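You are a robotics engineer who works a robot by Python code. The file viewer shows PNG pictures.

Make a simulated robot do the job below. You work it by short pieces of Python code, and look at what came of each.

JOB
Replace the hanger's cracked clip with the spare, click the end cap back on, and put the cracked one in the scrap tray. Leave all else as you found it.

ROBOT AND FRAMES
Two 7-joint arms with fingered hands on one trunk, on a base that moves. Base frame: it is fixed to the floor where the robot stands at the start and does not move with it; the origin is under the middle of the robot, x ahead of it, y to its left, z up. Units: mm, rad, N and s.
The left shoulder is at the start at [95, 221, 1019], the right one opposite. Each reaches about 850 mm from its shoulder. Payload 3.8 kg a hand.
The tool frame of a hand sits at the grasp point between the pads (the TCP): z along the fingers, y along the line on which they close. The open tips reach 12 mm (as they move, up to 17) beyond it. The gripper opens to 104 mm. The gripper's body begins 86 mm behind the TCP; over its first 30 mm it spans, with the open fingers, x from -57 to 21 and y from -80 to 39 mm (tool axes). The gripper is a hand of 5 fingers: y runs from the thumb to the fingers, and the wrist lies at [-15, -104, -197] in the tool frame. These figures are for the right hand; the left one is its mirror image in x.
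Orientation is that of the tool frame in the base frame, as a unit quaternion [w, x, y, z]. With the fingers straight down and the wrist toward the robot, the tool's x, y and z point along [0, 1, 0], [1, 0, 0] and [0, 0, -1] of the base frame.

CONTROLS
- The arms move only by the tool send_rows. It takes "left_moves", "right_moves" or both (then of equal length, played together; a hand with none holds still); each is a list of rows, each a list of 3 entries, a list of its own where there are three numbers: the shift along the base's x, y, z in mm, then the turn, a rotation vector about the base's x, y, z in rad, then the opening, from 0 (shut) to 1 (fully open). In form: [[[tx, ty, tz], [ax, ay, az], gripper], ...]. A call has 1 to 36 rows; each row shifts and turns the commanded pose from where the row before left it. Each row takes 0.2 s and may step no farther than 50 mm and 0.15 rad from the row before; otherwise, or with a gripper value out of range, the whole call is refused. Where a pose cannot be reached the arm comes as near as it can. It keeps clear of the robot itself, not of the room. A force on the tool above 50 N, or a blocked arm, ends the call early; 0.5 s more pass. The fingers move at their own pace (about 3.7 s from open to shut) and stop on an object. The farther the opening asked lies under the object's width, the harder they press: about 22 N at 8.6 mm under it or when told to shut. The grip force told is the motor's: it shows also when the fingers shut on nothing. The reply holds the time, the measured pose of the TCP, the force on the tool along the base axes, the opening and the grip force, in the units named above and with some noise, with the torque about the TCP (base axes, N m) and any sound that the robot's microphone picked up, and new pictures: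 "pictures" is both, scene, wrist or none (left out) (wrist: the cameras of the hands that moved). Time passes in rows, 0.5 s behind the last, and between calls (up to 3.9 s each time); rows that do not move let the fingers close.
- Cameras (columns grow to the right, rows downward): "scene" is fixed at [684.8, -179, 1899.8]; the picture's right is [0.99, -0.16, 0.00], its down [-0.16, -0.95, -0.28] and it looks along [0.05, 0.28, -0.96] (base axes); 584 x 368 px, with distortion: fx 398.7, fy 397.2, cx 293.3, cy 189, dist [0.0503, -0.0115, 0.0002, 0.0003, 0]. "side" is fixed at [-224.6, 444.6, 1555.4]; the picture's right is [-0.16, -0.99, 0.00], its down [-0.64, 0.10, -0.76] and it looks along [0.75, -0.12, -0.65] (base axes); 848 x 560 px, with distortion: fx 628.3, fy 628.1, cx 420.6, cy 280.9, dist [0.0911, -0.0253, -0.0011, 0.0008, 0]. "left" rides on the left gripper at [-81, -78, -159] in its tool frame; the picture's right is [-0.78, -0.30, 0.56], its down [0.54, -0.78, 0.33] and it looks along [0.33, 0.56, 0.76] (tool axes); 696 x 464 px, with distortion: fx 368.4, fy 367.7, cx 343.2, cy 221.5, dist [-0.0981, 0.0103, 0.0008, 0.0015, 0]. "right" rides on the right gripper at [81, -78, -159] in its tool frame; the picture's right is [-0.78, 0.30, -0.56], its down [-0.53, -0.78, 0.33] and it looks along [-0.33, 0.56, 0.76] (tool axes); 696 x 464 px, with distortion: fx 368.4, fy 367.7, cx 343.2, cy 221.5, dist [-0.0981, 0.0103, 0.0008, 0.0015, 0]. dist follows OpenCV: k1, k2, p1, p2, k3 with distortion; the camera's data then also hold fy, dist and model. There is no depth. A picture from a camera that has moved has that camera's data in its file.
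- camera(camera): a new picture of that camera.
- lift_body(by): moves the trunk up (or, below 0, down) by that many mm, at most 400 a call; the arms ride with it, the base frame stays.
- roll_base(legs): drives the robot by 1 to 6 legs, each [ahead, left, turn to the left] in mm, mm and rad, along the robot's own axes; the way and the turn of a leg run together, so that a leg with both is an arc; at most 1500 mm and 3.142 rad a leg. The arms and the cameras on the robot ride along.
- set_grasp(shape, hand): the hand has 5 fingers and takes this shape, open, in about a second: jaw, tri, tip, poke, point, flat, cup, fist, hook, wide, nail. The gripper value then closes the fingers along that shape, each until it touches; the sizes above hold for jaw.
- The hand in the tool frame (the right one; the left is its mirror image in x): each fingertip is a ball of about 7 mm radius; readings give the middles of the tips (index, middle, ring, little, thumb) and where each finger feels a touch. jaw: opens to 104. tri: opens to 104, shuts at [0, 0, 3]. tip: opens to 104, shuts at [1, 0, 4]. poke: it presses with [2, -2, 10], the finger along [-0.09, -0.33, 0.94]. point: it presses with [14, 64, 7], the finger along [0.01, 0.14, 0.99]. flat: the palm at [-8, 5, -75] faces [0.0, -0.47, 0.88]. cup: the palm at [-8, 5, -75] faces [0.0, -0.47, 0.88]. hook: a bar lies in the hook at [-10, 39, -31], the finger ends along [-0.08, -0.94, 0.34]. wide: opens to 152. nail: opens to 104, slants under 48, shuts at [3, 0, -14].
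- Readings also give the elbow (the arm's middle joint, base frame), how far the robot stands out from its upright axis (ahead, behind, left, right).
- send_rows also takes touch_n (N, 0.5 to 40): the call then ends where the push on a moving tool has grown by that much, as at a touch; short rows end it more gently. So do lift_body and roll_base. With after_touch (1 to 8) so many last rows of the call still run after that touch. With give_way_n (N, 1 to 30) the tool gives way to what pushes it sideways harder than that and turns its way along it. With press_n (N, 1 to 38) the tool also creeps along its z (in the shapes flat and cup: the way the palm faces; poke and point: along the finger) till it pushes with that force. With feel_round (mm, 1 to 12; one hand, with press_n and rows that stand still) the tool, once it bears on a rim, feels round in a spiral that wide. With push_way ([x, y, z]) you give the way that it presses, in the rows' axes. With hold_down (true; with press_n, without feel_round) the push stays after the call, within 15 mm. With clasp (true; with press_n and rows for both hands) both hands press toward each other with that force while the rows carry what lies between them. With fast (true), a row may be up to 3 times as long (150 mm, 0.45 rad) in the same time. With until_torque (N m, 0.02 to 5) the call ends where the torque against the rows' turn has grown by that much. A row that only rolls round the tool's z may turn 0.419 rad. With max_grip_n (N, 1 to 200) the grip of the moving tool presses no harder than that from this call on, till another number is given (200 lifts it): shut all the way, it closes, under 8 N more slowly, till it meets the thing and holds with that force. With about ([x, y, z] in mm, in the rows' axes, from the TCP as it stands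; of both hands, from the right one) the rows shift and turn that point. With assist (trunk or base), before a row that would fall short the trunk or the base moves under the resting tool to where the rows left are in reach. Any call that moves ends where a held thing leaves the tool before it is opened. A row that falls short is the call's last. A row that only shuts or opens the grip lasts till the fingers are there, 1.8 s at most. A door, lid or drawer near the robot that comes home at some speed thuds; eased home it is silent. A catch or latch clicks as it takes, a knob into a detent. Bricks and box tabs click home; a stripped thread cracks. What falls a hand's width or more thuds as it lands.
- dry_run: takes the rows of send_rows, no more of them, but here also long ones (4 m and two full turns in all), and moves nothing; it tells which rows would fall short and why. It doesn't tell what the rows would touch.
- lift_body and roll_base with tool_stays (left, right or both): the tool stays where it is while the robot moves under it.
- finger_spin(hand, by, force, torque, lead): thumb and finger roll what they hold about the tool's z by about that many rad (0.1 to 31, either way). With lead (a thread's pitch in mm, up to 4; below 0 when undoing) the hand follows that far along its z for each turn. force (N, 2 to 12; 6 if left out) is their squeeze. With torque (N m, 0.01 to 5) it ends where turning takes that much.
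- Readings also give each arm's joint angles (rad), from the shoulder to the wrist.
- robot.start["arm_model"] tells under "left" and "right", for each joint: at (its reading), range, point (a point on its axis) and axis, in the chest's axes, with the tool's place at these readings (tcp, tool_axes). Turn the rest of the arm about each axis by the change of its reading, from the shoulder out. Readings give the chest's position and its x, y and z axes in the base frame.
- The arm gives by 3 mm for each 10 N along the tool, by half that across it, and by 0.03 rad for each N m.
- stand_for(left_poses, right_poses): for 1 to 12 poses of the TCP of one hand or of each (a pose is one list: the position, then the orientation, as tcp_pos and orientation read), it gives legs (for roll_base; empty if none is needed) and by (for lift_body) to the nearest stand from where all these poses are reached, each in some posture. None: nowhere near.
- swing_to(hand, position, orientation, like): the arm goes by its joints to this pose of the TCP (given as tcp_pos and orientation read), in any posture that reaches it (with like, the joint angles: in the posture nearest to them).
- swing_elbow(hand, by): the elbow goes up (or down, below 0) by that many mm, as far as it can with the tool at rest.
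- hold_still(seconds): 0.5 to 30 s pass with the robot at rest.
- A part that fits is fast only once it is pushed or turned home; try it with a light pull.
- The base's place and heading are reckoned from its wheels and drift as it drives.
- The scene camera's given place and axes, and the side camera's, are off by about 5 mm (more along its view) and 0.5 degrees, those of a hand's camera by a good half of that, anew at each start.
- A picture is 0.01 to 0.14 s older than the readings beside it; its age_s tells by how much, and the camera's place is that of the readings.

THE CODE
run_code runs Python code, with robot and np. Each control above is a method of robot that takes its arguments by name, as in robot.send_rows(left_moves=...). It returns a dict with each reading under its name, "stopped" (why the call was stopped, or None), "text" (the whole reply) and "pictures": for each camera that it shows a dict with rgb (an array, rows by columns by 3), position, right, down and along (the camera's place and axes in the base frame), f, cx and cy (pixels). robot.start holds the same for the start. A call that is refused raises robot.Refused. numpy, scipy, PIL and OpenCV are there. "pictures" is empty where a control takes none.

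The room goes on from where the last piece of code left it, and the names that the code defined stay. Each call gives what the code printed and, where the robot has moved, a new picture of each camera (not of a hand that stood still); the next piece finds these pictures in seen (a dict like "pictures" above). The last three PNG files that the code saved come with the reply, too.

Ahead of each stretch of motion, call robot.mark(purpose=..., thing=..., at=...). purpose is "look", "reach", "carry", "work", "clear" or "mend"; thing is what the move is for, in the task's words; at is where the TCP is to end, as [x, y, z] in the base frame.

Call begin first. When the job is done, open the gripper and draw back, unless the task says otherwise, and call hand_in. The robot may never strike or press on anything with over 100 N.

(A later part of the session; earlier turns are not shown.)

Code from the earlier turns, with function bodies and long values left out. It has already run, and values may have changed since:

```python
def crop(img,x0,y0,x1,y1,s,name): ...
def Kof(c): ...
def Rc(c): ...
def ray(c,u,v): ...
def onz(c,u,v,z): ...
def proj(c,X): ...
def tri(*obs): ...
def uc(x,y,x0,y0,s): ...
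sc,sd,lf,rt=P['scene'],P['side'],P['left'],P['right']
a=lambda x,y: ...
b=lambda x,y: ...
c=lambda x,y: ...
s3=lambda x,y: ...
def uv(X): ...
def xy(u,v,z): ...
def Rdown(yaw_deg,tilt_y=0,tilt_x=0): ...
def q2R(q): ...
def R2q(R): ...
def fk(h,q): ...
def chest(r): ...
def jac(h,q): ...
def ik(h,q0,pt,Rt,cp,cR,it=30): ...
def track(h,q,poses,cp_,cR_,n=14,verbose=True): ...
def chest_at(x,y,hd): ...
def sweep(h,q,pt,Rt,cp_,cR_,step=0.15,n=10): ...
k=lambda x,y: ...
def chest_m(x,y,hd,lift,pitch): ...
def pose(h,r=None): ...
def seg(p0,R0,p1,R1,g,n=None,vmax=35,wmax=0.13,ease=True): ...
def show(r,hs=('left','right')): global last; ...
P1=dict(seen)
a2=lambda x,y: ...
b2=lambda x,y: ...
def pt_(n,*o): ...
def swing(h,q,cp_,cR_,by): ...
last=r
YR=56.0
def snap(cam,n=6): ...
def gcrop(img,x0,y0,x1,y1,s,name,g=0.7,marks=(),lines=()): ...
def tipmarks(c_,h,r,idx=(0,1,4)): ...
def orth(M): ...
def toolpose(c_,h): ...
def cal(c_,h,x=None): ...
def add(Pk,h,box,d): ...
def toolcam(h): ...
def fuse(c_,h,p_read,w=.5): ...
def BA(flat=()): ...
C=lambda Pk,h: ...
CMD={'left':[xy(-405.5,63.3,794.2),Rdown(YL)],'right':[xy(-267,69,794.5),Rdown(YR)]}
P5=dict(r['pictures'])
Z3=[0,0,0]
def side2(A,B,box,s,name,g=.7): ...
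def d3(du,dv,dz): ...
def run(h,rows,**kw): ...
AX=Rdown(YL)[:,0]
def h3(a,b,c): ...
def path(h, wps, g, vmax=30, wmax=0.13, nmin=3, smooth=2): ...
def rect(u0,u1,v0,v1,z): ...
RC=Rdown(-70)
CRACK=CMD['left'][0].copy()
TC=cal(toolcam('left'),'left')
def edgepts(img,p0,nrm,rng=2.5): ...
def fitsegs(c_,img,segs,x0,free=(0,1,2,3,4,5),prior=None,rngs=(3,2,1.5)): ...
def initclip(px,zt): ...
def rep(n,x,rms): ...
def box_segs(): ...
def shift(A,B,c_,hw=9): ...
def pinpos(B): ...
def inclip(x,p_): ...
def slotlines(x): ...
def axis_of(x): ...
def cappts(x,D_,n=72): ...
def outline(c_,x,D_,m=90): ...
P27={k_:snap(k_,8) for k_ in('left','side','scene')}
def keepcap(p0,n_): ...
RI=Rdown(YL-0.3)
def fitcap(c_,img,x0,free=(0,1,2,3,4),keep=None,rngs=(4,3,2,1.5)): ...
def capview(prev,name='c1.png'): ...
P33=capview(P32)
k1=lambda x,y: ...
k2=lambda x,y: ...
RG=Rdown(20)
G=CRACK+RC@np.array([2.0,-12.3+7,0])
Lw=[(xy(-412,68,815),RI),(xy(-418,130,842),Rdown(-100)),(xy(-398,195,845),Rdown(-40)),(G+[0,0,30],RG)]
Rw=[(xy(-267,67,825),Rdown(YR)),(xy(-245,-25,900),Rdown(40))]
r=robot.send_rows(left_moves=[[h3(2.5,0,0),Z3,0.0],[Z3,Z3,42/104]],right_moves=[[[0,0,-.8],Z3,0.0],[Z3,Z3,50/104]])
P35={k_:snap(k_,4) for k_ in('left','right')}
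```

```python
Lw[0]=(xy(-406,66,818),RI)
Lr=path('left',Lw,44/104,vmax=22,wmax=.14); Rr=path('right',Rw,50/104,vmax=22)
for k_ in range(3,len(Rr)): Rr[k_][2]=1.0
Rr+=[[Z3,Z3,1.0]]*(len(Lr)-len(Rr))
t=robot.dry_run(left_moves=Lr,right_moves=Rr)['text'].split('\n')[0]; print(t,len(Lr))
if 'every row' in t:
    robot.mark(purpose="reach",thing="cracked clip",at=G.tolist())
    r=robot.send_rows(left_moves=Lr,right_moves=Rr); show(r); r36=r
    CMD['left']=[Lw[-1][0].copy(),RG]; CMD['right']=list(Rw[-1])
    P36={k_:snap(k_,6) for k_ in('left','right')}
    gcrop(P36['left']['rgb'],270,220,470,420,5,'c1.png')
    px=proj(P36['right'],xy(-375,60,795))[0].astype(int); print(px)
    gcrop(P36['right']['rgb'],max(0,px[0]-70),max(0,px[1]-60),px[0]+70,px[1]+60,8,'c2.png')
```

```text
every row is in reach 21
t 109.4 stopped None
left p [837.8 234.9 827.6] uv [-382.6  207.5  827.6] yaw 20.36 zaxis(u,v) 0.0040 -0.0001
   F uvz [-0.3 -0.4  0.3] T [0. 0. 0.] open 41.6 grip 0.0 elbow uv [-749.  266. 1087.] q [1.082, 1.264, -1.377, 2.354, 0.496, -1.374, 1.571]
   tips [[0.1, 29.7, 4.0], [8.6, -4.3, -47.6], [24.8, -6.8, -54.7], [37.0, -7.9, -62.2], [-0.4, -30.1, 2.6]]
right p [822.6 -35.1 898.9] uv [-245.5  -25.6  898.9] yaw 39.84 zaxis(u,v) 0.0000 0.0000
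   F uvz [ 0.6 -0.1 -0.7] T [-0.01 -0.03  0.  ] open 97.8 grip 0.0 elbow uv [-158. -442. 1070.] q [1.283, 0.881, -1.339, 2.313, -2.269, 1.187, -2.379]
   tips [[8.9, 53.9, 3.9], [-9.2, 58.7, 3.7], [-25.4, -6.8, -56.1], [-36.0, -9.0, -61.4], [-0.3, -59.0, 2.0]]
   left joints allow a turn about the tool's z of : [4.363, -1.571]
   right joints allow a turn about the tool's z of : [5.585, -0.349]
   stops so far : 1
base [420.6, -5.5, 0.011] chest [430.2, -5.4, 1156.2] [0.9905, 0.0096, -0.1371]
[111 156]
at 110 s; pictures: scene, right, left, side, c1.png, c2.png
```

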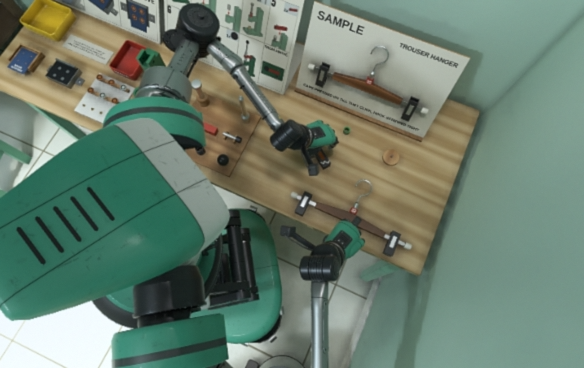

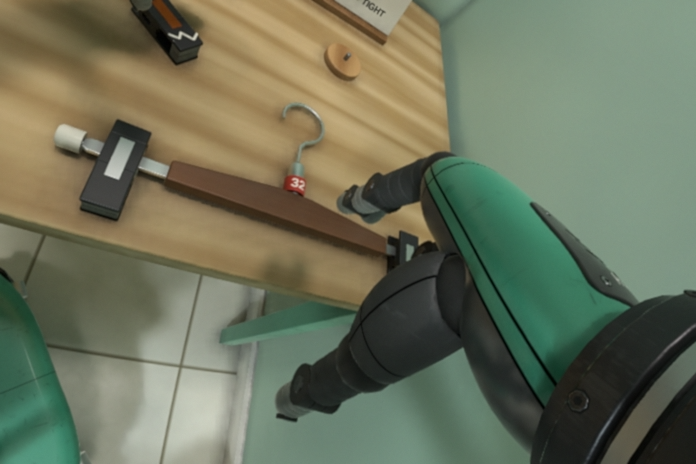

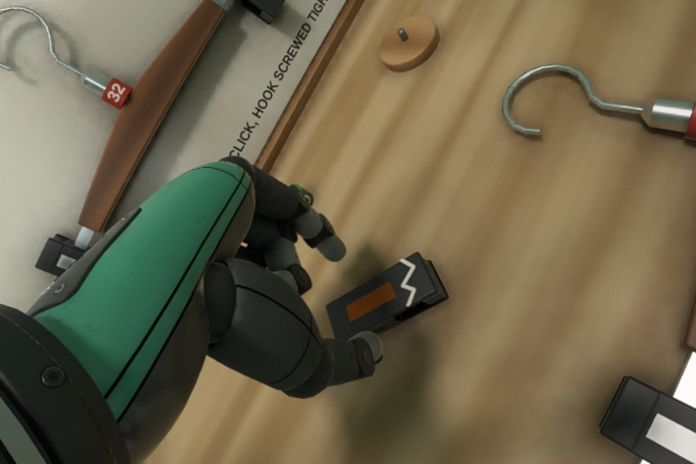

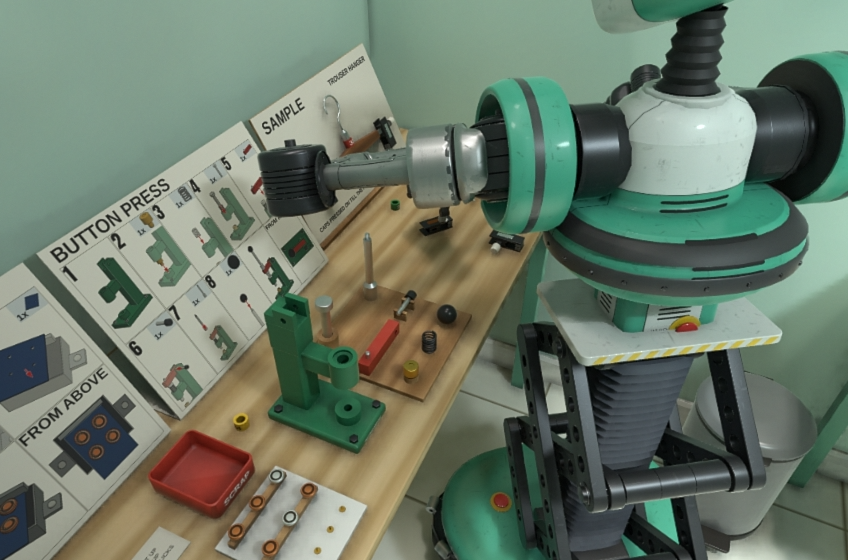

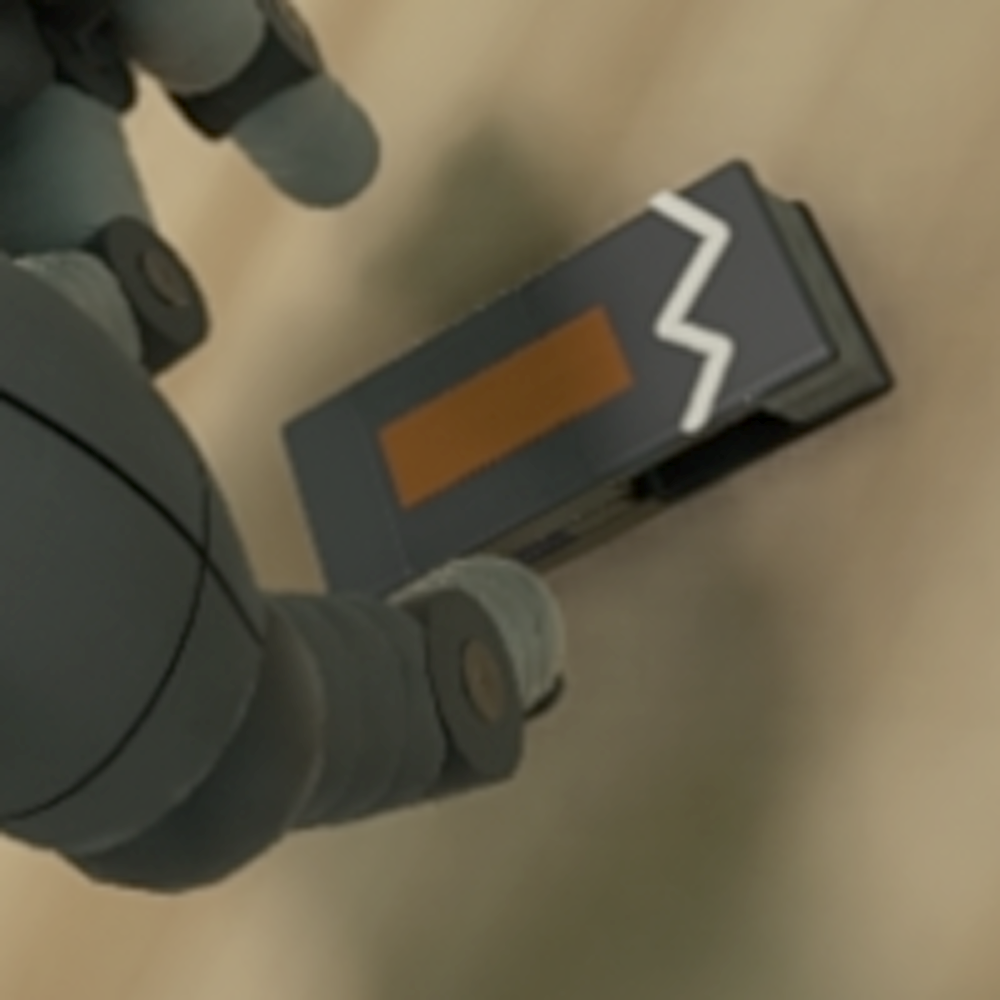

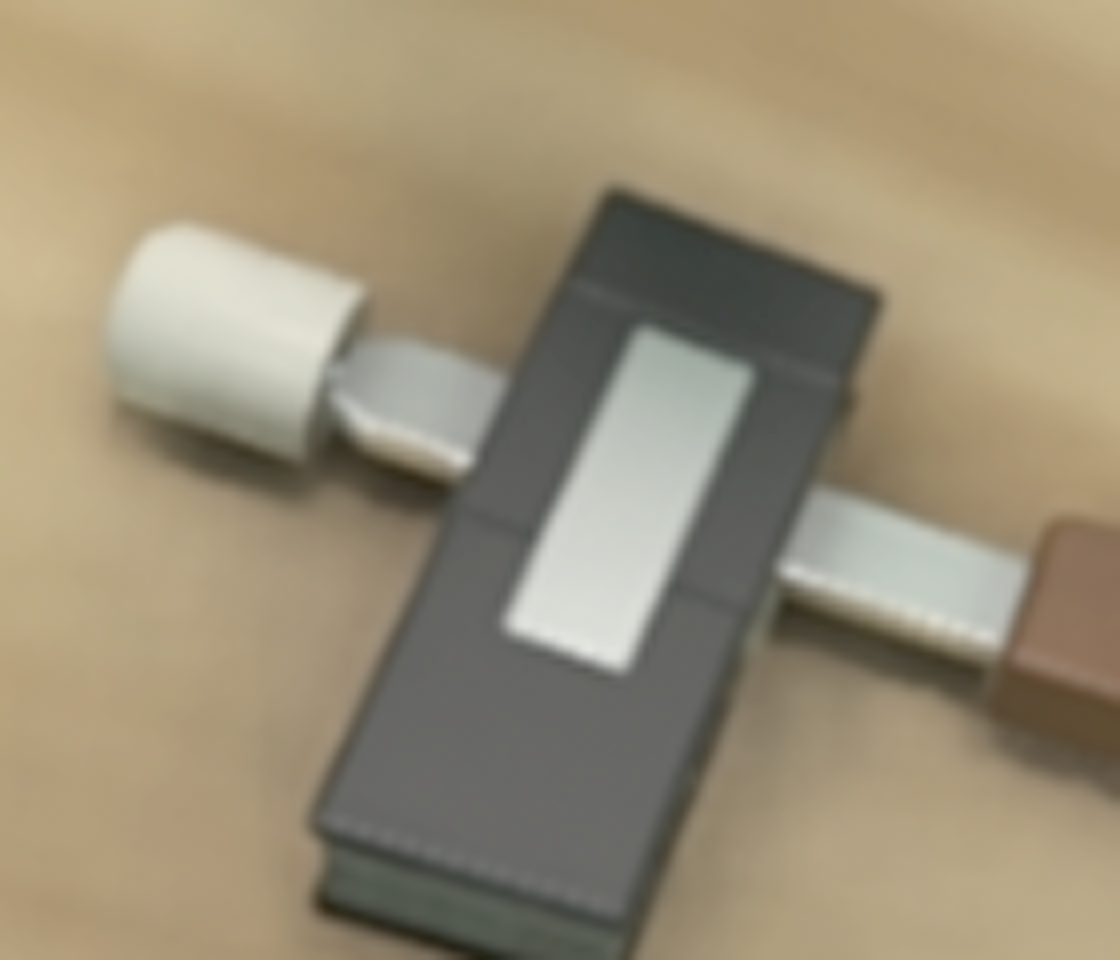

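```python
Q=np.array([onz(TC,*uc(*p_,270,220,5),827.6-800.8) for p_ in[(603,303),(637,383),(406,511),(377,429)]]); d=Q[0]+Q[1]-Q[2]-Q[3]; ang=np.degrees(np.arctan2(-d[1],-d[0])); print(Q.mean(0),ang)
RG2=Rdown(20-ang); G2=CMD['left'][0]+RG@np.array([Q.mean(0)[0]+1.5,Q.mean(0)[1]+.5,30.5])
r=run('left',path('left',[(G2,RG2)],48/104,vmax=10))
if not r['stopped'] and 'left_touch' not in r:
    r=run('left',[[Z3,Z3,0.0]]*4,max_grip_n=14)
    if not r['stopped'] and 15<r['left_opening']<30:
        robot.mark(purpose="carry",thing="cracked clip",at=xy(-1055,259,803).tolist())
        r=run('left',path('left',[(G2+[0,0,72],RG2)],0.0,vmax=22)); r37=r
P37={k_:snap(k_,4) for k_ in('left',)}
gcrop(P37['left']['rgb'],270,220,470,420,4,'c1.png')
print([np.round(onz(P1['left'],*p_,0)) for p_ in[(385,243),(325,115),(690,5),(560,5),(690,200)]],np.round(onz(sc,5,192,0)),np.round(onz(sc,28,163,0)))
```

```text
[ 1.157 -0.922 26.8  ] 0.4508756103767423
t 113.5 stopped None
left p [835.6 236.7 798.1] uv [-385.4  207.8  798.1] yaw 19.79 zaxis(u,v) 0.0020 0.0020
   F uvz [ 0.4 -0.1  0.3] T [ 0.01 -0.01  0.02] open 45.2 grip 0.1 elbow uv [-753.  264. 1079.] q [1.023, 1.246, -1.412, 2.306, 0.41, -1.314, 1.593]
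   tips [[-0.6, 31.0, 4.2], [8.6, -4.3, -47.6], [24.8, -6.8, -54.7], [37.0, -7.9, -62.2], [0.1, -31.0, 2.6]]
right p [822.7 -35.1 898.9] uv [-245.4  -25.5  898.9] yaw 39.84 zaxis(u,v) 0.0020 0.0003
   F uvz [-0.7 -0.4  0.1] T [-0.03  0.03  0.01] open 97.8 grip 0.1 elbow uv [-158. -442. 1070.] q [1.283, 0.88, -1.339, 2.313, -2.269, 1.187, -2.379]
   tips [[8.9, 53.9, 3.9], [-9.2, 58.7, 3.7], [-25.4, -6.8, -56.1], [-36.0, -9.0, -61.4], [-0.3, -59.0, 2.0]]
   left joints allow a turn about the tool's z of : [4.189, -1.571]
   stops so far : 1
base [420.6, -5.5, 0.011] chest [430.2, -5.4, 1156.2] [0.9905, 0.0095, -0.1371]
CMD [-385.7  210.   797. ]
t 115.8 stopped None
left p [835.6 236.6 797.8] uv [-385.4  207.7  797.8] yaw 19.79 zaxis(u,v) 0.0020 -0.0000
   F uvz [ 0.3 -0.1 -0.5] T [-0.   -0.01  0.  ] open 20.3 grip 6.3 elbow uv [-753.  264. 1079.] q [1.023, 1.246, -1.412, 2.306, 0.41, -1.314, 1.593]
   tips [[-0.1, 14.1, 4.4], [8.0, -3.5, -56.6], [24.9, -6.2, -64.2], [37.1, -6.5, -69.3], [-0.2, -21.6, 4.0]]
right p [822.7 -35.1 898.9] uv [-245.4  -25.5  898.9] yaw 39.84 zaxis(u,v) 0.0020 0.0003
   F uvz [ 0.1 -0.5 -0.5] T [-0.02 -0.01 -0.03] open 97.8 grip 0.1 elbow uv [-158. -442. 1070.] q [1.283, 0.88, -1.339, 2.313, -2.269, 1.187, -2.379]
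   tips [[8.9, 53.9, 3.9], [-9.2, 58.7, 3.7], [-25.4, -6.8, -56.1], [-36.0, -9.0, -61.4], [-0.3, -59.0, 2.0]]
   left_mean force : [0.08, -0.07, 0.12]
   left_touch : [[-0.5, 11.5, 4.2], None, None, None, [-0.8, -15.1, 2.6]]
   right_mean force : [-0.05, -0.09, -0.09]
   left joints allow a turn about the tool's z of : [4.189, -1.571]
   stops so far : 1
base [420.6, -5.5, 0.011] chest [430.2, -5.4, 1156.2] [0.9905, 0.0095, -0.1371]
CMD [-385.7  210.   797. ]
t 117.3 stopped None
left p [838.1 237.4 868.7] uv [-383.8  209.7  868.7] yaw 19.70 zaxis(u,v) 0.0020 -0.0001
   F uvz [-0.3  0.4 -0.1] T [0.   0.05 0.01] open 20.3 grip 6.4 elbow uv [-760.  268. 1098.] q [1.124, 1.304, -1.283, 2.412, 0.616, -1.424, 1.506]
   tips [[-0.1, 14.1, 4.4], [8.0, -2.9, -59.0], [24.9, -5.2, -64.6], [36.9, -5.7, -71.2], [-0.2, -21.6, 4.0]]
right p [822.7 -35.1 898.8] uv [-245.4  -25.5  898.8] yaw 39.84 zaxis(u,v) 0.0020 0.0003
   F uvz [ 0.6 -0.6 -0.5] T [-0.01  0.02  0.  ] open 97.8 grip 0.1 elbow uv [-158. -442. 1070.] q [1.283, 0.88, -1.339, 2.313, -2.269, 1.187, -2.379]
   tips [[8.9, 53.9, 3.9], [-9.2, 58.7, 3.7], [-25.4, -6.8, -56.1], [-36.0, -9.0, -61.4], [-0.3, -59.0, 2.0]]
   left_touch : [[-0.9, 11.1, 4.0], None, None, None, [-1.1, -14.6, 2.7]]
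   left joints allow a turn about the tool's z of : [4.363, -1.571]
   stops so far : 1
base [420.6, -5.5, 0.011] chest [430.2, -5.4, 1156.1] [0.9905, 0.0096, -0.1371]
CMD [-385.7  210.   869. ]
[array([ 183., -444.,    0.]), array([ -235., -1085.,     0.]), array([-897.,  137.,    0.]), array([-875., -258.,    0.]), array([-267.,  310.,    0.])] [-605.  586.    0.] [-501.  721.    0.]
at 118 s; pictures: scene, left, side, c1.png
```

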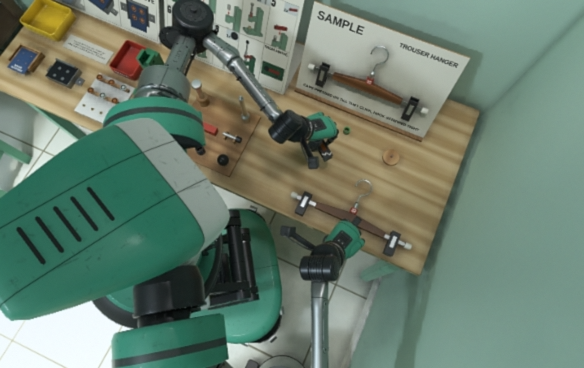

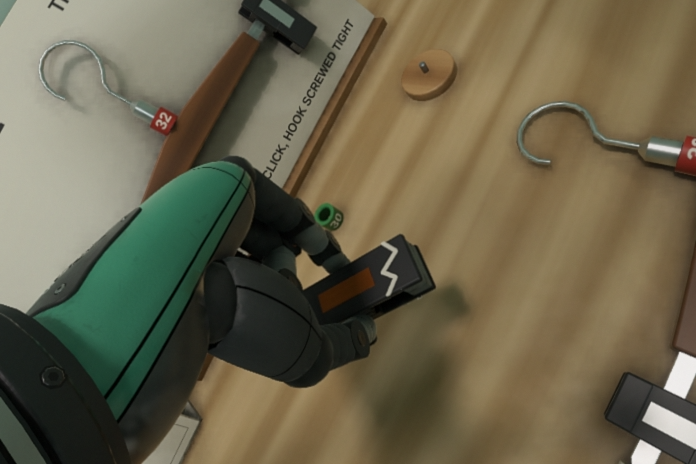

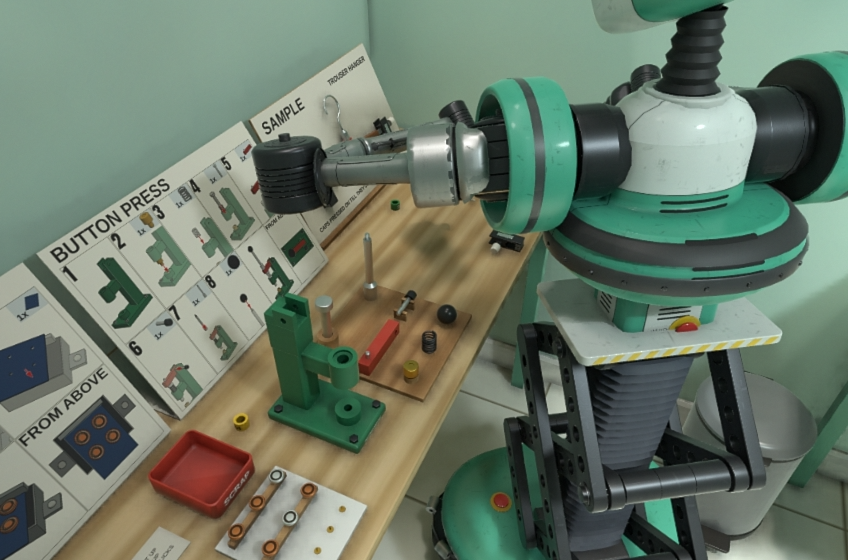

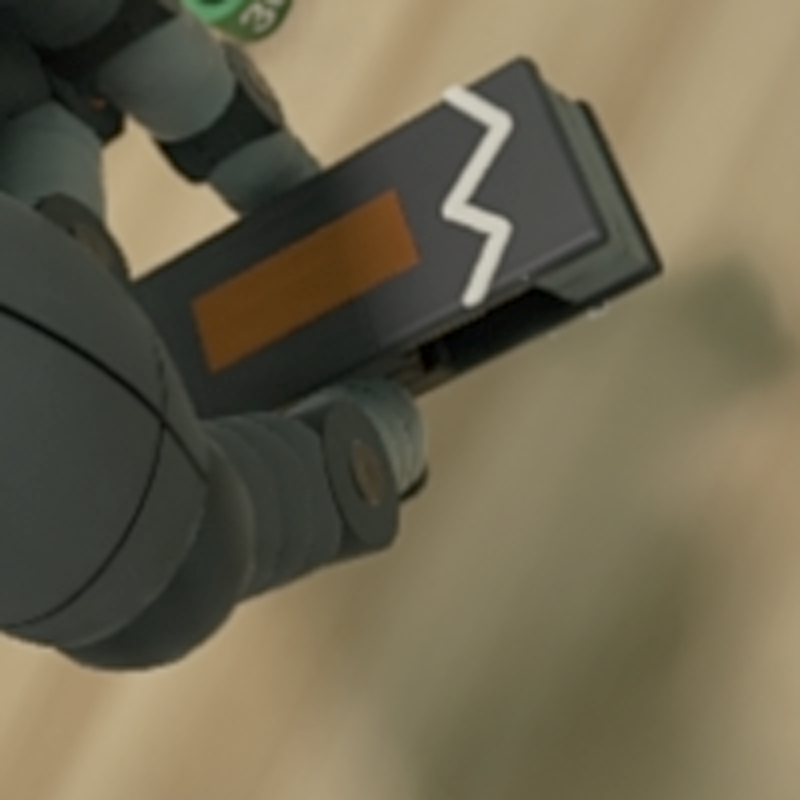

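```python
cp_,cR_=chest(last); TR=xy(-1055,259,0); print(TR)
for back in (500,540):
    track('left',last['left_joint angles'],[('a',[255,370,890],Rdown(15)),('b',[240,520,900],Rdown(8)),('c',TR+[-5,-8,870],Rdown(0)),('d',TR+[0,0,802],Rdown(0))],cp_-[back,6,0],cR_)
r=robot.roll_base(legs=[[-540,0,0]]); show(r); r38=r
```

```text
[306.993 650.837   0.   ]
 l a       err 16/18 q [ 0.31  2.3  -0.77  2.47  0.64 -0.44  1.67] elbow uv [-1231.  -110.  1331.] umax -1185 zmin 1108
 l b       err 0/11 q [ 0.33  2.4  -1.07  2.12  0.47  0.12  1.57] elbow uv [-1236.  -130.  1347.] umax -1235 zmin 1334
 l c       err 0/0 q [-0.11  2.1  -0.78  1.41  0.34  0.51  1.64] elbow uv [-1198.   -50.  1271.] umax -1198 zmin 1271
 l d       err 0/0 q [-0.31  1.91 -0.57  1.27  0.25  0.47  1.62] elbow uv [-1204.   -31.  1213.] umax -1199 zmin 1213
 l a       err 0/0 q [ 1.11  1.91 -1.29  2.43  0.86 -0.86  1.13] elbow uv [-1331.  -113.  1197.] umax -1217 zmin 1107
 l b       err 0/0 q [ 1.06  2.08 -1.32  2.04  1.59 -0.51  0.18] elbow uv [-1351.  -147.  1228.] umax -1335 zmin 1201
 l c       err 0/0 q [ 1.22  1.69 -1.4   1.3   2.1  -0.71 -0.64] elbow uv [-1294.   -78.  1158.] umax -1294 zmin 1158
 l d       err 0/0 q [ 1.16  1.57 -1.52  1.15  2.31 -0.6  -0.84] elbow uv [-1268.   -62.  1136.] umax -1268 zmin 1136
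t 122.8 stopped None
left p [308.6 230.8 868.1] uv [-820.6  -89.6  868.1] yaw 19.22 zaxis(u,v) 0.0019 -0.0021
   F uvz [-0.2  0.5 -0.5] T [ 0.02  0.02 -0.03] open 19.9 grip 6.7 elbow uv [-1196.   -32.  1099.] q [1.124, 1.306, -1.285, 2.41, 0.616, -1.424, 1.506]
   tips [[-0.1, 14.1, 4.4], [8.0, -2.9, -59.0], [25.2, -3.7, -65.8], [36.9, -5.7, -71.2], [-0.4, -21.0, 2.4]]
right p [290.1 -41.1 898.5] uv [-685.1 -326.   898.5] yaw 39.59 zaxis(u,v) -0.0017 -0.0023
   F uvz [-0.2 -0.2 -0.1] T [-0.02  0.01  0.01] open 97.8 grip 0.0 elbow uv [-599. -742. 1074.] q [1.283, 0.88, -1.339, 2.314, -2.269, 1.189, -2.379]
   tips [[8.9, 53.9, 3.9], [-9.2, 58.7, 3.7], [-25.4, -6.8, -56.1], [-36.0, -9.0, -61.4], [-0.3, -59.0, 2.0]]
   left_touch : [[-1.8, 10.3, 3.0], None, None, None, [-1.0, -15.0, 3.0]]
   stops so far : 1
base [-108.1, -5.7, 0.005] chest [-99.7, -9.1, 1155.9] [0.9904, 0.0039, -0.1385]
at 123 s; pictures: scene, right, left, side
```

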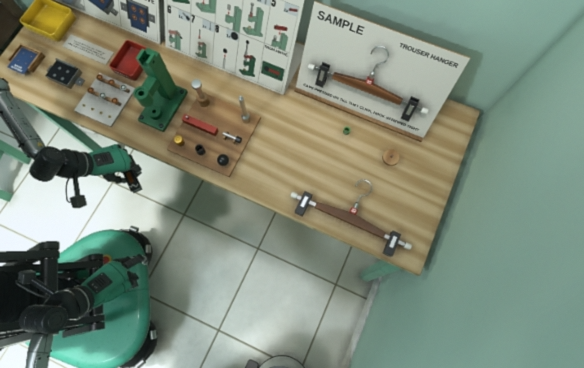

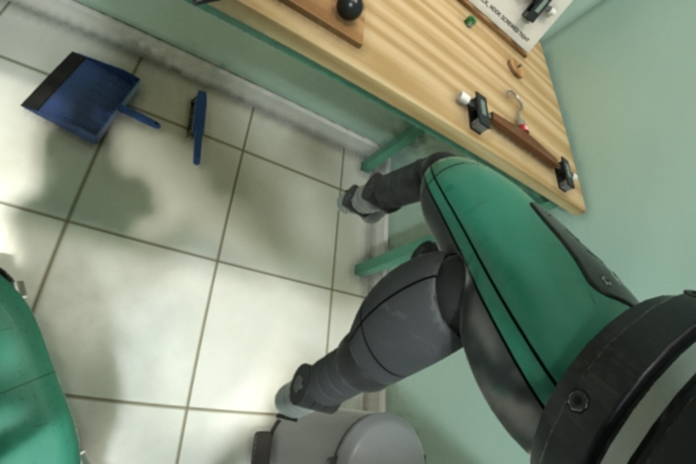

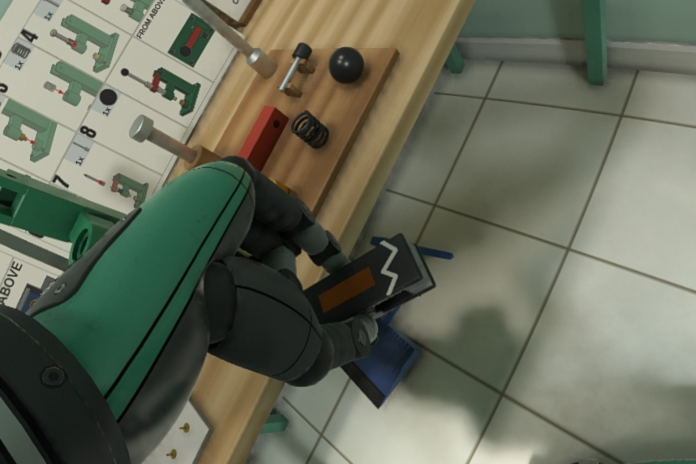

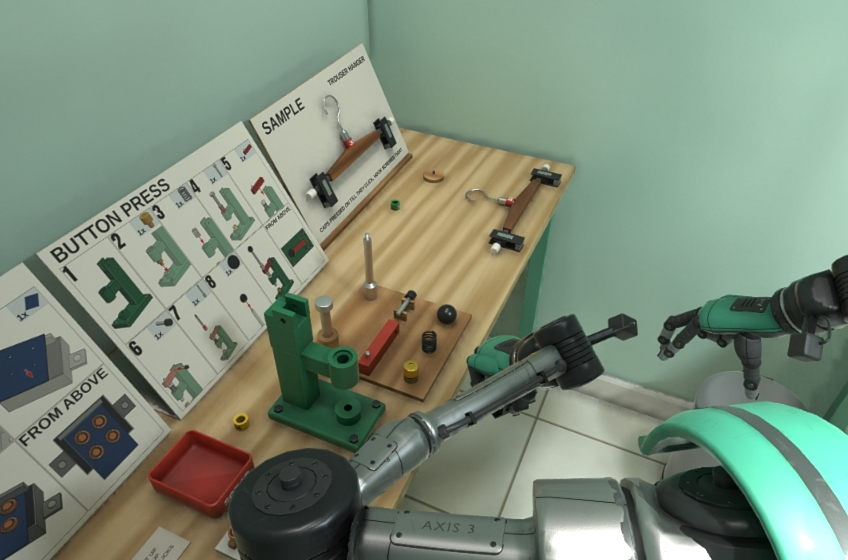

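```python
CMD['left']=[(np.array(r38['left_tcp_pos'])+toolpose(seen['left'],'left')[0])/2,pose('left')[1]]
RT=Rdown(-2)
wp=[([288,300,880],Rdown(6)),([264,385,888],RT),([254,480,890],RT),([265,570,884],RT),(TR+[-4,-8,865],RT),(TR+[0,0,845],RT)]
track('left',last['left_joint angles'],[('w',*w) for w in wp],*chest(last))
rows=path('left',wp,0.0,vmax=30)
t=robot.dry_run(left_moves=rows)['text'].split('\n')[0]; print(t,len(rows))
if 'every row' in t:
    r=run('left',rows); r39=r
    P39={k_:snap(k_,6) for k_ in('left',)}
    gcrop(P39['left']['rgb'],260,190,520,440,4,'c1.png')
```

```text
l w       err 0/0 q [ 1.12  1.69 -1.28  2.44  0.79 -0.97  1.14] elbow uv [-1283.   -68.  1162.] umax -1203 zmin 1104
 l w       err 0/0 q [ 1.07  1.99 -1.29  2.33  1.15 -0.6   0.6 ] elbow uv [-1331.  -117.  1211.] umax -1288 zmin 1166
 l w       err 0/0 q [ 1.08  2.07 -1.34  2.1   1.65 -0.49  0.02] elbow uv [-1341.  -134.  1223.] umax -1332 zmin 1213
 l w       err 0/0 q [ 1.2   1.96 -1.43  1.75  1.97 -0.59 -0.43] elbow uv [-1334.  -116.  1195.] umax -1334 zmin 1195
 l w       err 0/0 q [ 1.27  1.72 -1.47  1.32  2.15 -0.71 -0.71] elbow uv [-1291.   -74.  1159.] umax -1291 zmin 1159
 l w       err 0/0 q [ 1.26  1.67 -1.51  1.24  2.22 -0.69 -0.78] elbow uv [-1280.   -66.  1152.] umax -1280 zmin 1152
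every row is in reach 17
t 129.0 stopped None
left p [308.2 651.2 847.9] uv [-1054.2   260.    847.9] yaw -1.78 zaxis(u,v) -0.0015 0.0024
   F uvz [ 0.9  0.1 -0.1] T [ 0.01 -0.04  0.01] open 18.6 grip 6.7 elbow uv [-1279.   -67.  1154.] q [1.215, 1.669, -1.466, 1.241, 2.208, -0.686, -0.77]
   tips [[-0.1, 16.9, 5.1], [8.0, -2.9, -59.0], [25.2, -3.7, -65.8], [36.9, -5.7, -71.2], [-1.2, -20.1, 2.4]]
right p [288.5 -40.8 901.4] uv [-686.6 -326.7  901.4] yaw 39.59 zaxis(u,v) 0.0003 -0.0020
   F uvz [-0.   0.4  0.6] T [-0.    0.02 -0.01] open 97.8 grip 0.0 elbow uv [-597. -742. 1071.] q [1.285, 0.88, -1.337, 2.316, -2.267, 1.19, -2.377]
   tips [[8.9, 53.9, 3.9], [-9.2, 58.7, 3.7], [-25.4, -6.8, -56.1], [-36.0, -9.0, -61.4], [-0.3, -59.0, 2.0]]
   left_touch : [[-0.4, 11.2, 4.4], None, None, None, [-1.0, -14.5, 2.0]]
   left joints allow a turn about the tool's z of : [0.698, -0.175]
   stops so far : 1
base [-108.0, -5.7, 0.005] chest [-102.8, -9.9, 1155.0] [0.9904, 0.0038, -0.138]
CMD [-1055.   259.   845.]
at 129 s; pictures: scene, left, side, c1.png
```

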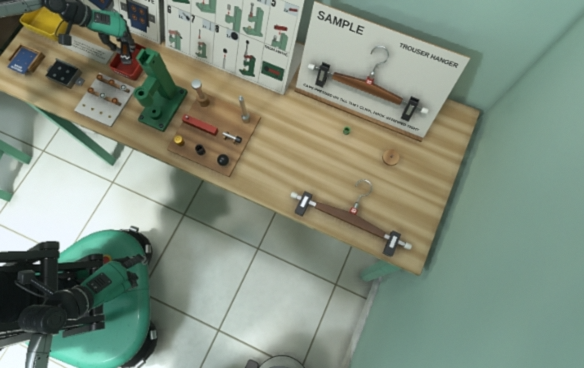

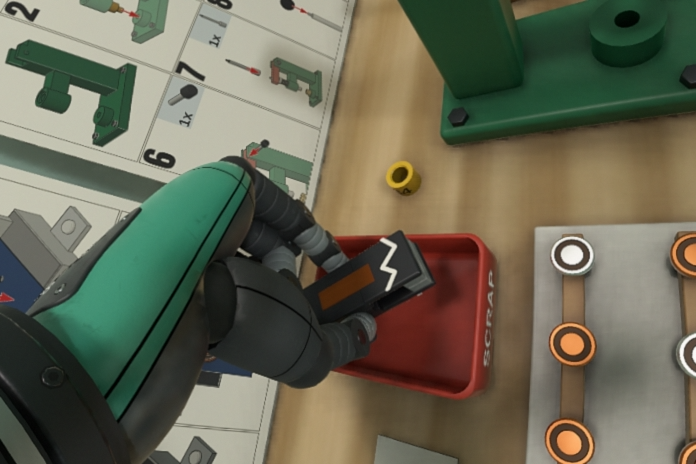

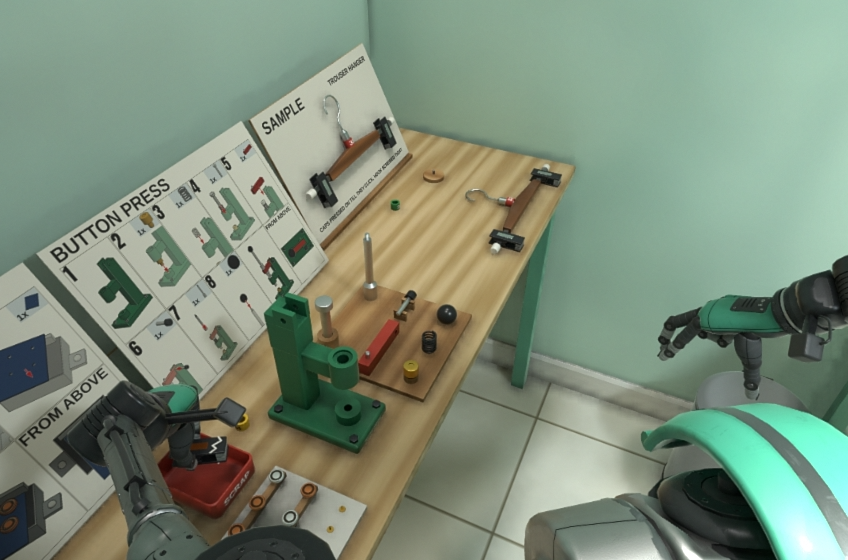

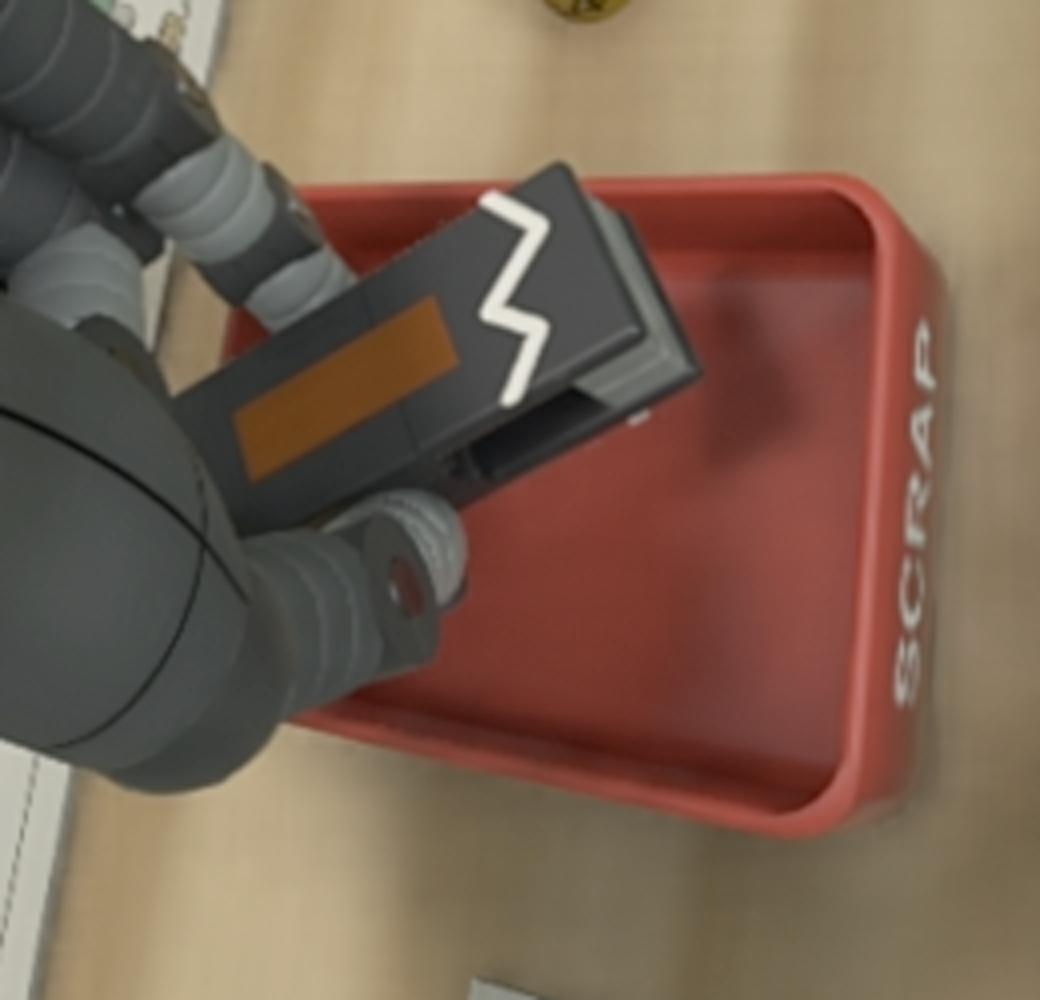

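```python
c_=cal(P39['left'],'left'); f_=lambda p_,z=813:uv(onz(c_,*uc(*p_,260,190,4),z))
Ru=[f_(p_) for p_ in[(330,190),(800,182)]]; Lu=[f_(p_) for p_ in[(330,725),(740,822)]]; Fv=[f_(p_) for p_ in[(884,280),(855,730)]]; Bv=f_((232,325))
print(Ru,Lu,Fv,Bv); tp=uv(toolpose(P39['left'],'left')[0]); print(tp)
cu=(np.mean(Ru,0)[0]+np.mean(Lu,0)[0])/2; cv_=(np.mean(Fv,0)[1]+Bv[1])/2; dd=d3(cu-tp[0]+1.5,cv_-tp[1],0); print(cu,cv_,dd)
if np.linalg.norm(dd)<20:
    rows=[[(dd/2+[0,0,-4]).tolist(),Z3,0.0]]*2+[[[0,0,-5],Z3,0.0]]*6+[[[0,0,-1.5],Z3,0.0]]*9
    r=run('left',rows,touch_n=2); r40=r
    P40={k_:snap(k_,4) for k_ in('left','side')}
    gcrop(P40['left']['rgb'],230,180,490,440,4,'c1.png'); gcrop(P40['side']['rgb'],130,400,280,530,6,'c2.png')
```

```text
[array([-1015.33 ,   292.722,   813.   ]), array([-1015.575,   213.298,   813.   ])] [array([-1098.107,   276.194,   813.   ]), array([-1098.655,   213.958,   813.   ])] [array([-1029.286,   201.131,   813.   ]), array([-1085.448,   200.881,   813.   ])] [-1039.063   308.359   813.   ]
[-1055.2     259.445   846.537]
-1056.9167769862597 254.68228590732852 [-2.823 -3.842  0.   ]
t 135.2 stopped stopped in row 16 (left hand): the force on the tool changed by as much as was asked; the commanded pose now lies on the row's line, as far along as the tool got
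left p [303.4 647.5 799.3] uv [-1056.1   254.2   799.3] yaw -1.62 zaxis(u,v) -0.0011 0.0043
   F uvz [-0.1 -0.1  0.8] T [ 0.01 -0.05  0.  ] open 19.0 grip 7.2 elbow uv [-1272.   -61.  1140.] q [1.161, 1.614, -1.548, 1.203, 2.356, -0.578, -0.894]
   tips [[0.3, 15.3, 4.4], [8.0, -2.9, -59.0], [25.2, -3.7, -65.8], [36.9, -5.7, -71.2], [-1.2, -20.1, 2.4]]
right p [288.4 -40.9 901.3] uv [-686.7 -326.8  901.3] yaw 39.59 zaxis(u,v) 0.0003 -0.0020
   F uvz [0.6 0.  0.2] T [0.01 0.01 0.  ] open 97.8 grip 0.1 elbow uv [-597. -742. 1071.] q [1.285, 0.88, -1.337, 2.316, -2.267, 1.19, -2.377]
   tips [[8.9, 53.9, 3.9], [-9.2, 58.7, 3.7], [-25.4, -6.8, -56.1], [-36.0, -9.0, -61.4], [-0.3, -59.0, 2.0]]
   left_touch : [[-1.4, 10.9, 4.6], None, None, None, [-1.6, -15.3, 1.8]]
   left joints allow a turn about the tool's z of : [0.698, -0.175]
   stops so far : 1
   stopped in row 16 (left hand) : the force on the tool changed by as much as was asked; the commanded pose now lies on the row's line, as far along as the tool got
base [-108.0, -5.7, 0.005] chest [-102.8, -10.1, 1155.0] [0.9904, 0.0039, -0.1379]
CMD [-1056.1   254.2   799.3]
at 136 s; pictures: scene, left, side, c1.png, c2.png
```

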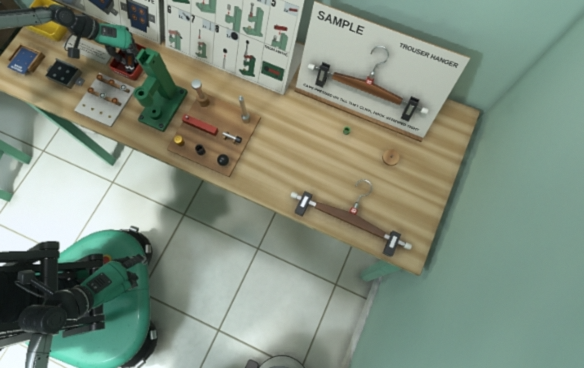

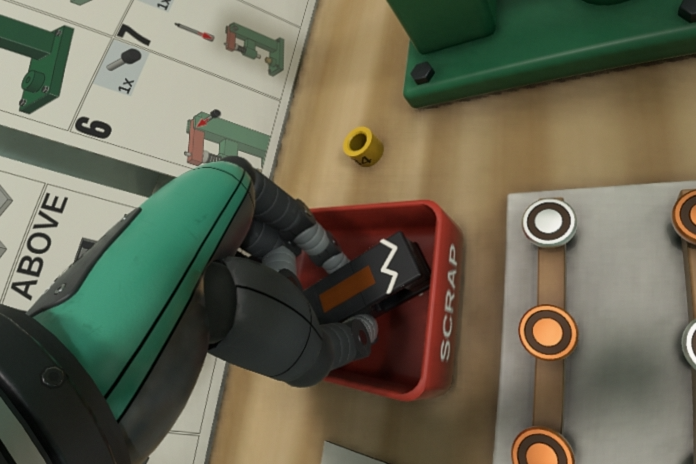

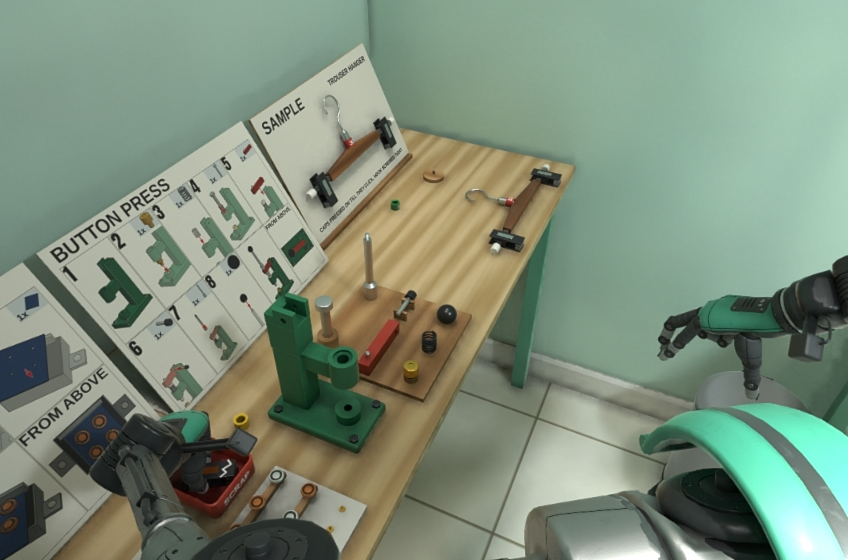

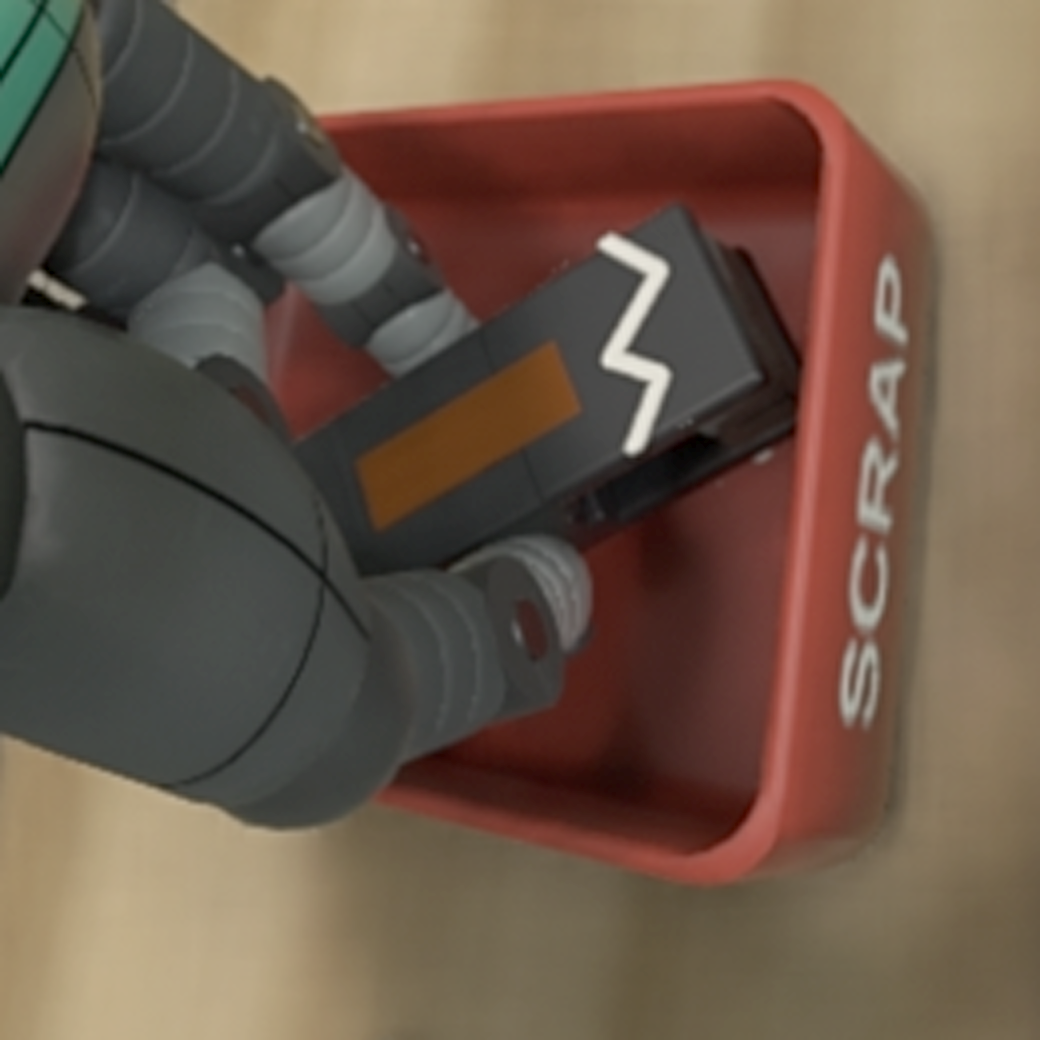

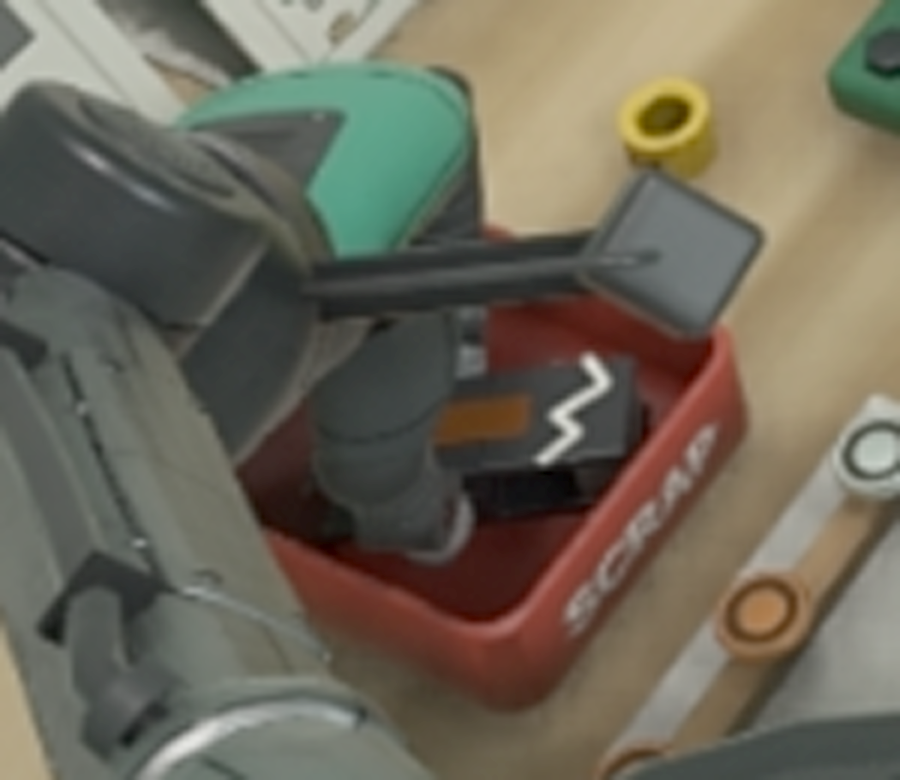

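```python
end=np.array([225,565,930.])
robot.mark(purpose="clear",thing="cracked clip in the scrap tray",at=end.tolist())
r=run('left',[[Z3,Z3,38/104]])
if not r['stopped'] and 'left_touch' not in r:
    rows=path('left',[(CMD['left'][0]+[0,0,55],RT),(end,RT)],1.0,vmax=25)
    for k_ in range(3): rows[k_][2]=38/104
    t=robot.dry_run(left_moves=rows)['text'].split('\n')[0]; print(t)
    if 'every row' in t: r=run('left',rows)
```

```text
t 137.3 stopped None
left p [303.5 647.5 799.1] uv [-1056.1   254.3   799.1] yaw -1.62 zaxis(u,v) -0.0015 0.0024
   F uvz [ 0.2 -0.1  0. ] T [-0.03  0.01  0.03] open 37.1 grip 0.1 elbow uv [-1272.   -61.  1140.] q [1.161, 1.614, -1.548, 1.204, 2.353, -0.578, -0.892]
   tips [[-0.8, 26.3, 3.5], [9.1, -3.7, -47.2], [25.1, -7.2, -56.8], [37.5, -8.1, -62.7], [-0.4, -26.7, 2.8]]
right p [288.6 -40.7 901.3] uv [-686.6 -326.5  901.3] yaw 39.59 zaxis(u,v) 0.0003 -0.0020
   F uvz [-0.1  0.3  0.4] T [ 0.01  0.04 -0.03] open 97.8 grip 0.1 elbow uv [-597. -742. 1071.] q [1.285, 0.88, -1.337, 2.316, -2.267, 1.19, -2.377]
   tips [[8.9, 53.9, 3.9], [-9.2, 58.7, 3.7], [-25.4, -6.8, -56.1], [-36.0, -9.0, -61.4], [-0.3, -59.0, 2.0]]
   left_mean force : [0.02, 0.13, 0.26]
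   right_mean force : [0.06, 0.09, 0.0]
   left joints allow a turn about the tool's z of : [0.698, -0.175]
   stops so far : 1
base [-108.0, -5.7, 0.005] chest [-102.7, -9.8, 1155.0] [0.9904, 0.0038, -0.1381]
CMD [-1056.1   254.2   799.3]
every row is in reach
t 139.8 stopped None
left p [222.8 563.9 930.8] uv [-1076.8   140.    930.8] yaw -2.27 zaxis(u,v) 0.0011 -0.0043
   F uvz [ 0.2 -0.5 -0.5] T [-0.02 -0.   -0.02] open 96.2 grip 0.0 elbow uv [-1357.  -155.  1224.] q [1.161, 2.143, -1.349, 1.881, 2.084, -0.651, -0.49]
   tips [[-1.7, 56.8, 3.0], [9.1, -3.7, -47.2], [24.5, -6.7, -54.9], [37.8, -7.7, -62.4], [-1.0, -58.8, 0.7]]
right p [288.5 -40.7 901.3] uv [-686.7 -326.6  901.3] yaw 39.59 zaxis(u,v) 0.0003 -0.0020
   F uvz [-0.7  0.5 -0.5] T [-0.03 -0.03  0.01] open 97.8 grip 0.1 elbow uv [-597. -742. 1071.] q [1.285, 0.88, -1.337, 2.316, -2.267, 1.19, -2.377]
   tips [[8.9, 53.9, 3.9], [-9.2, 58.7, 3.7], [-25.4, -6.8, -56.1], [-36.0, -9.0, -61.4], [-0.3, -59.0, 2.0]]
   left joints allow a turn about the tool's z of : [2.094, -0.349]
   stops so far : 1
base [-108.0, -5.7, 0.005] chest [-102.7, -9.8, 1154.9] [0.9904, 0.0038, -0.1381]
CMD [-1075.6   142.1   930. ]
at 140 s; pictures: scene, left, side
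```

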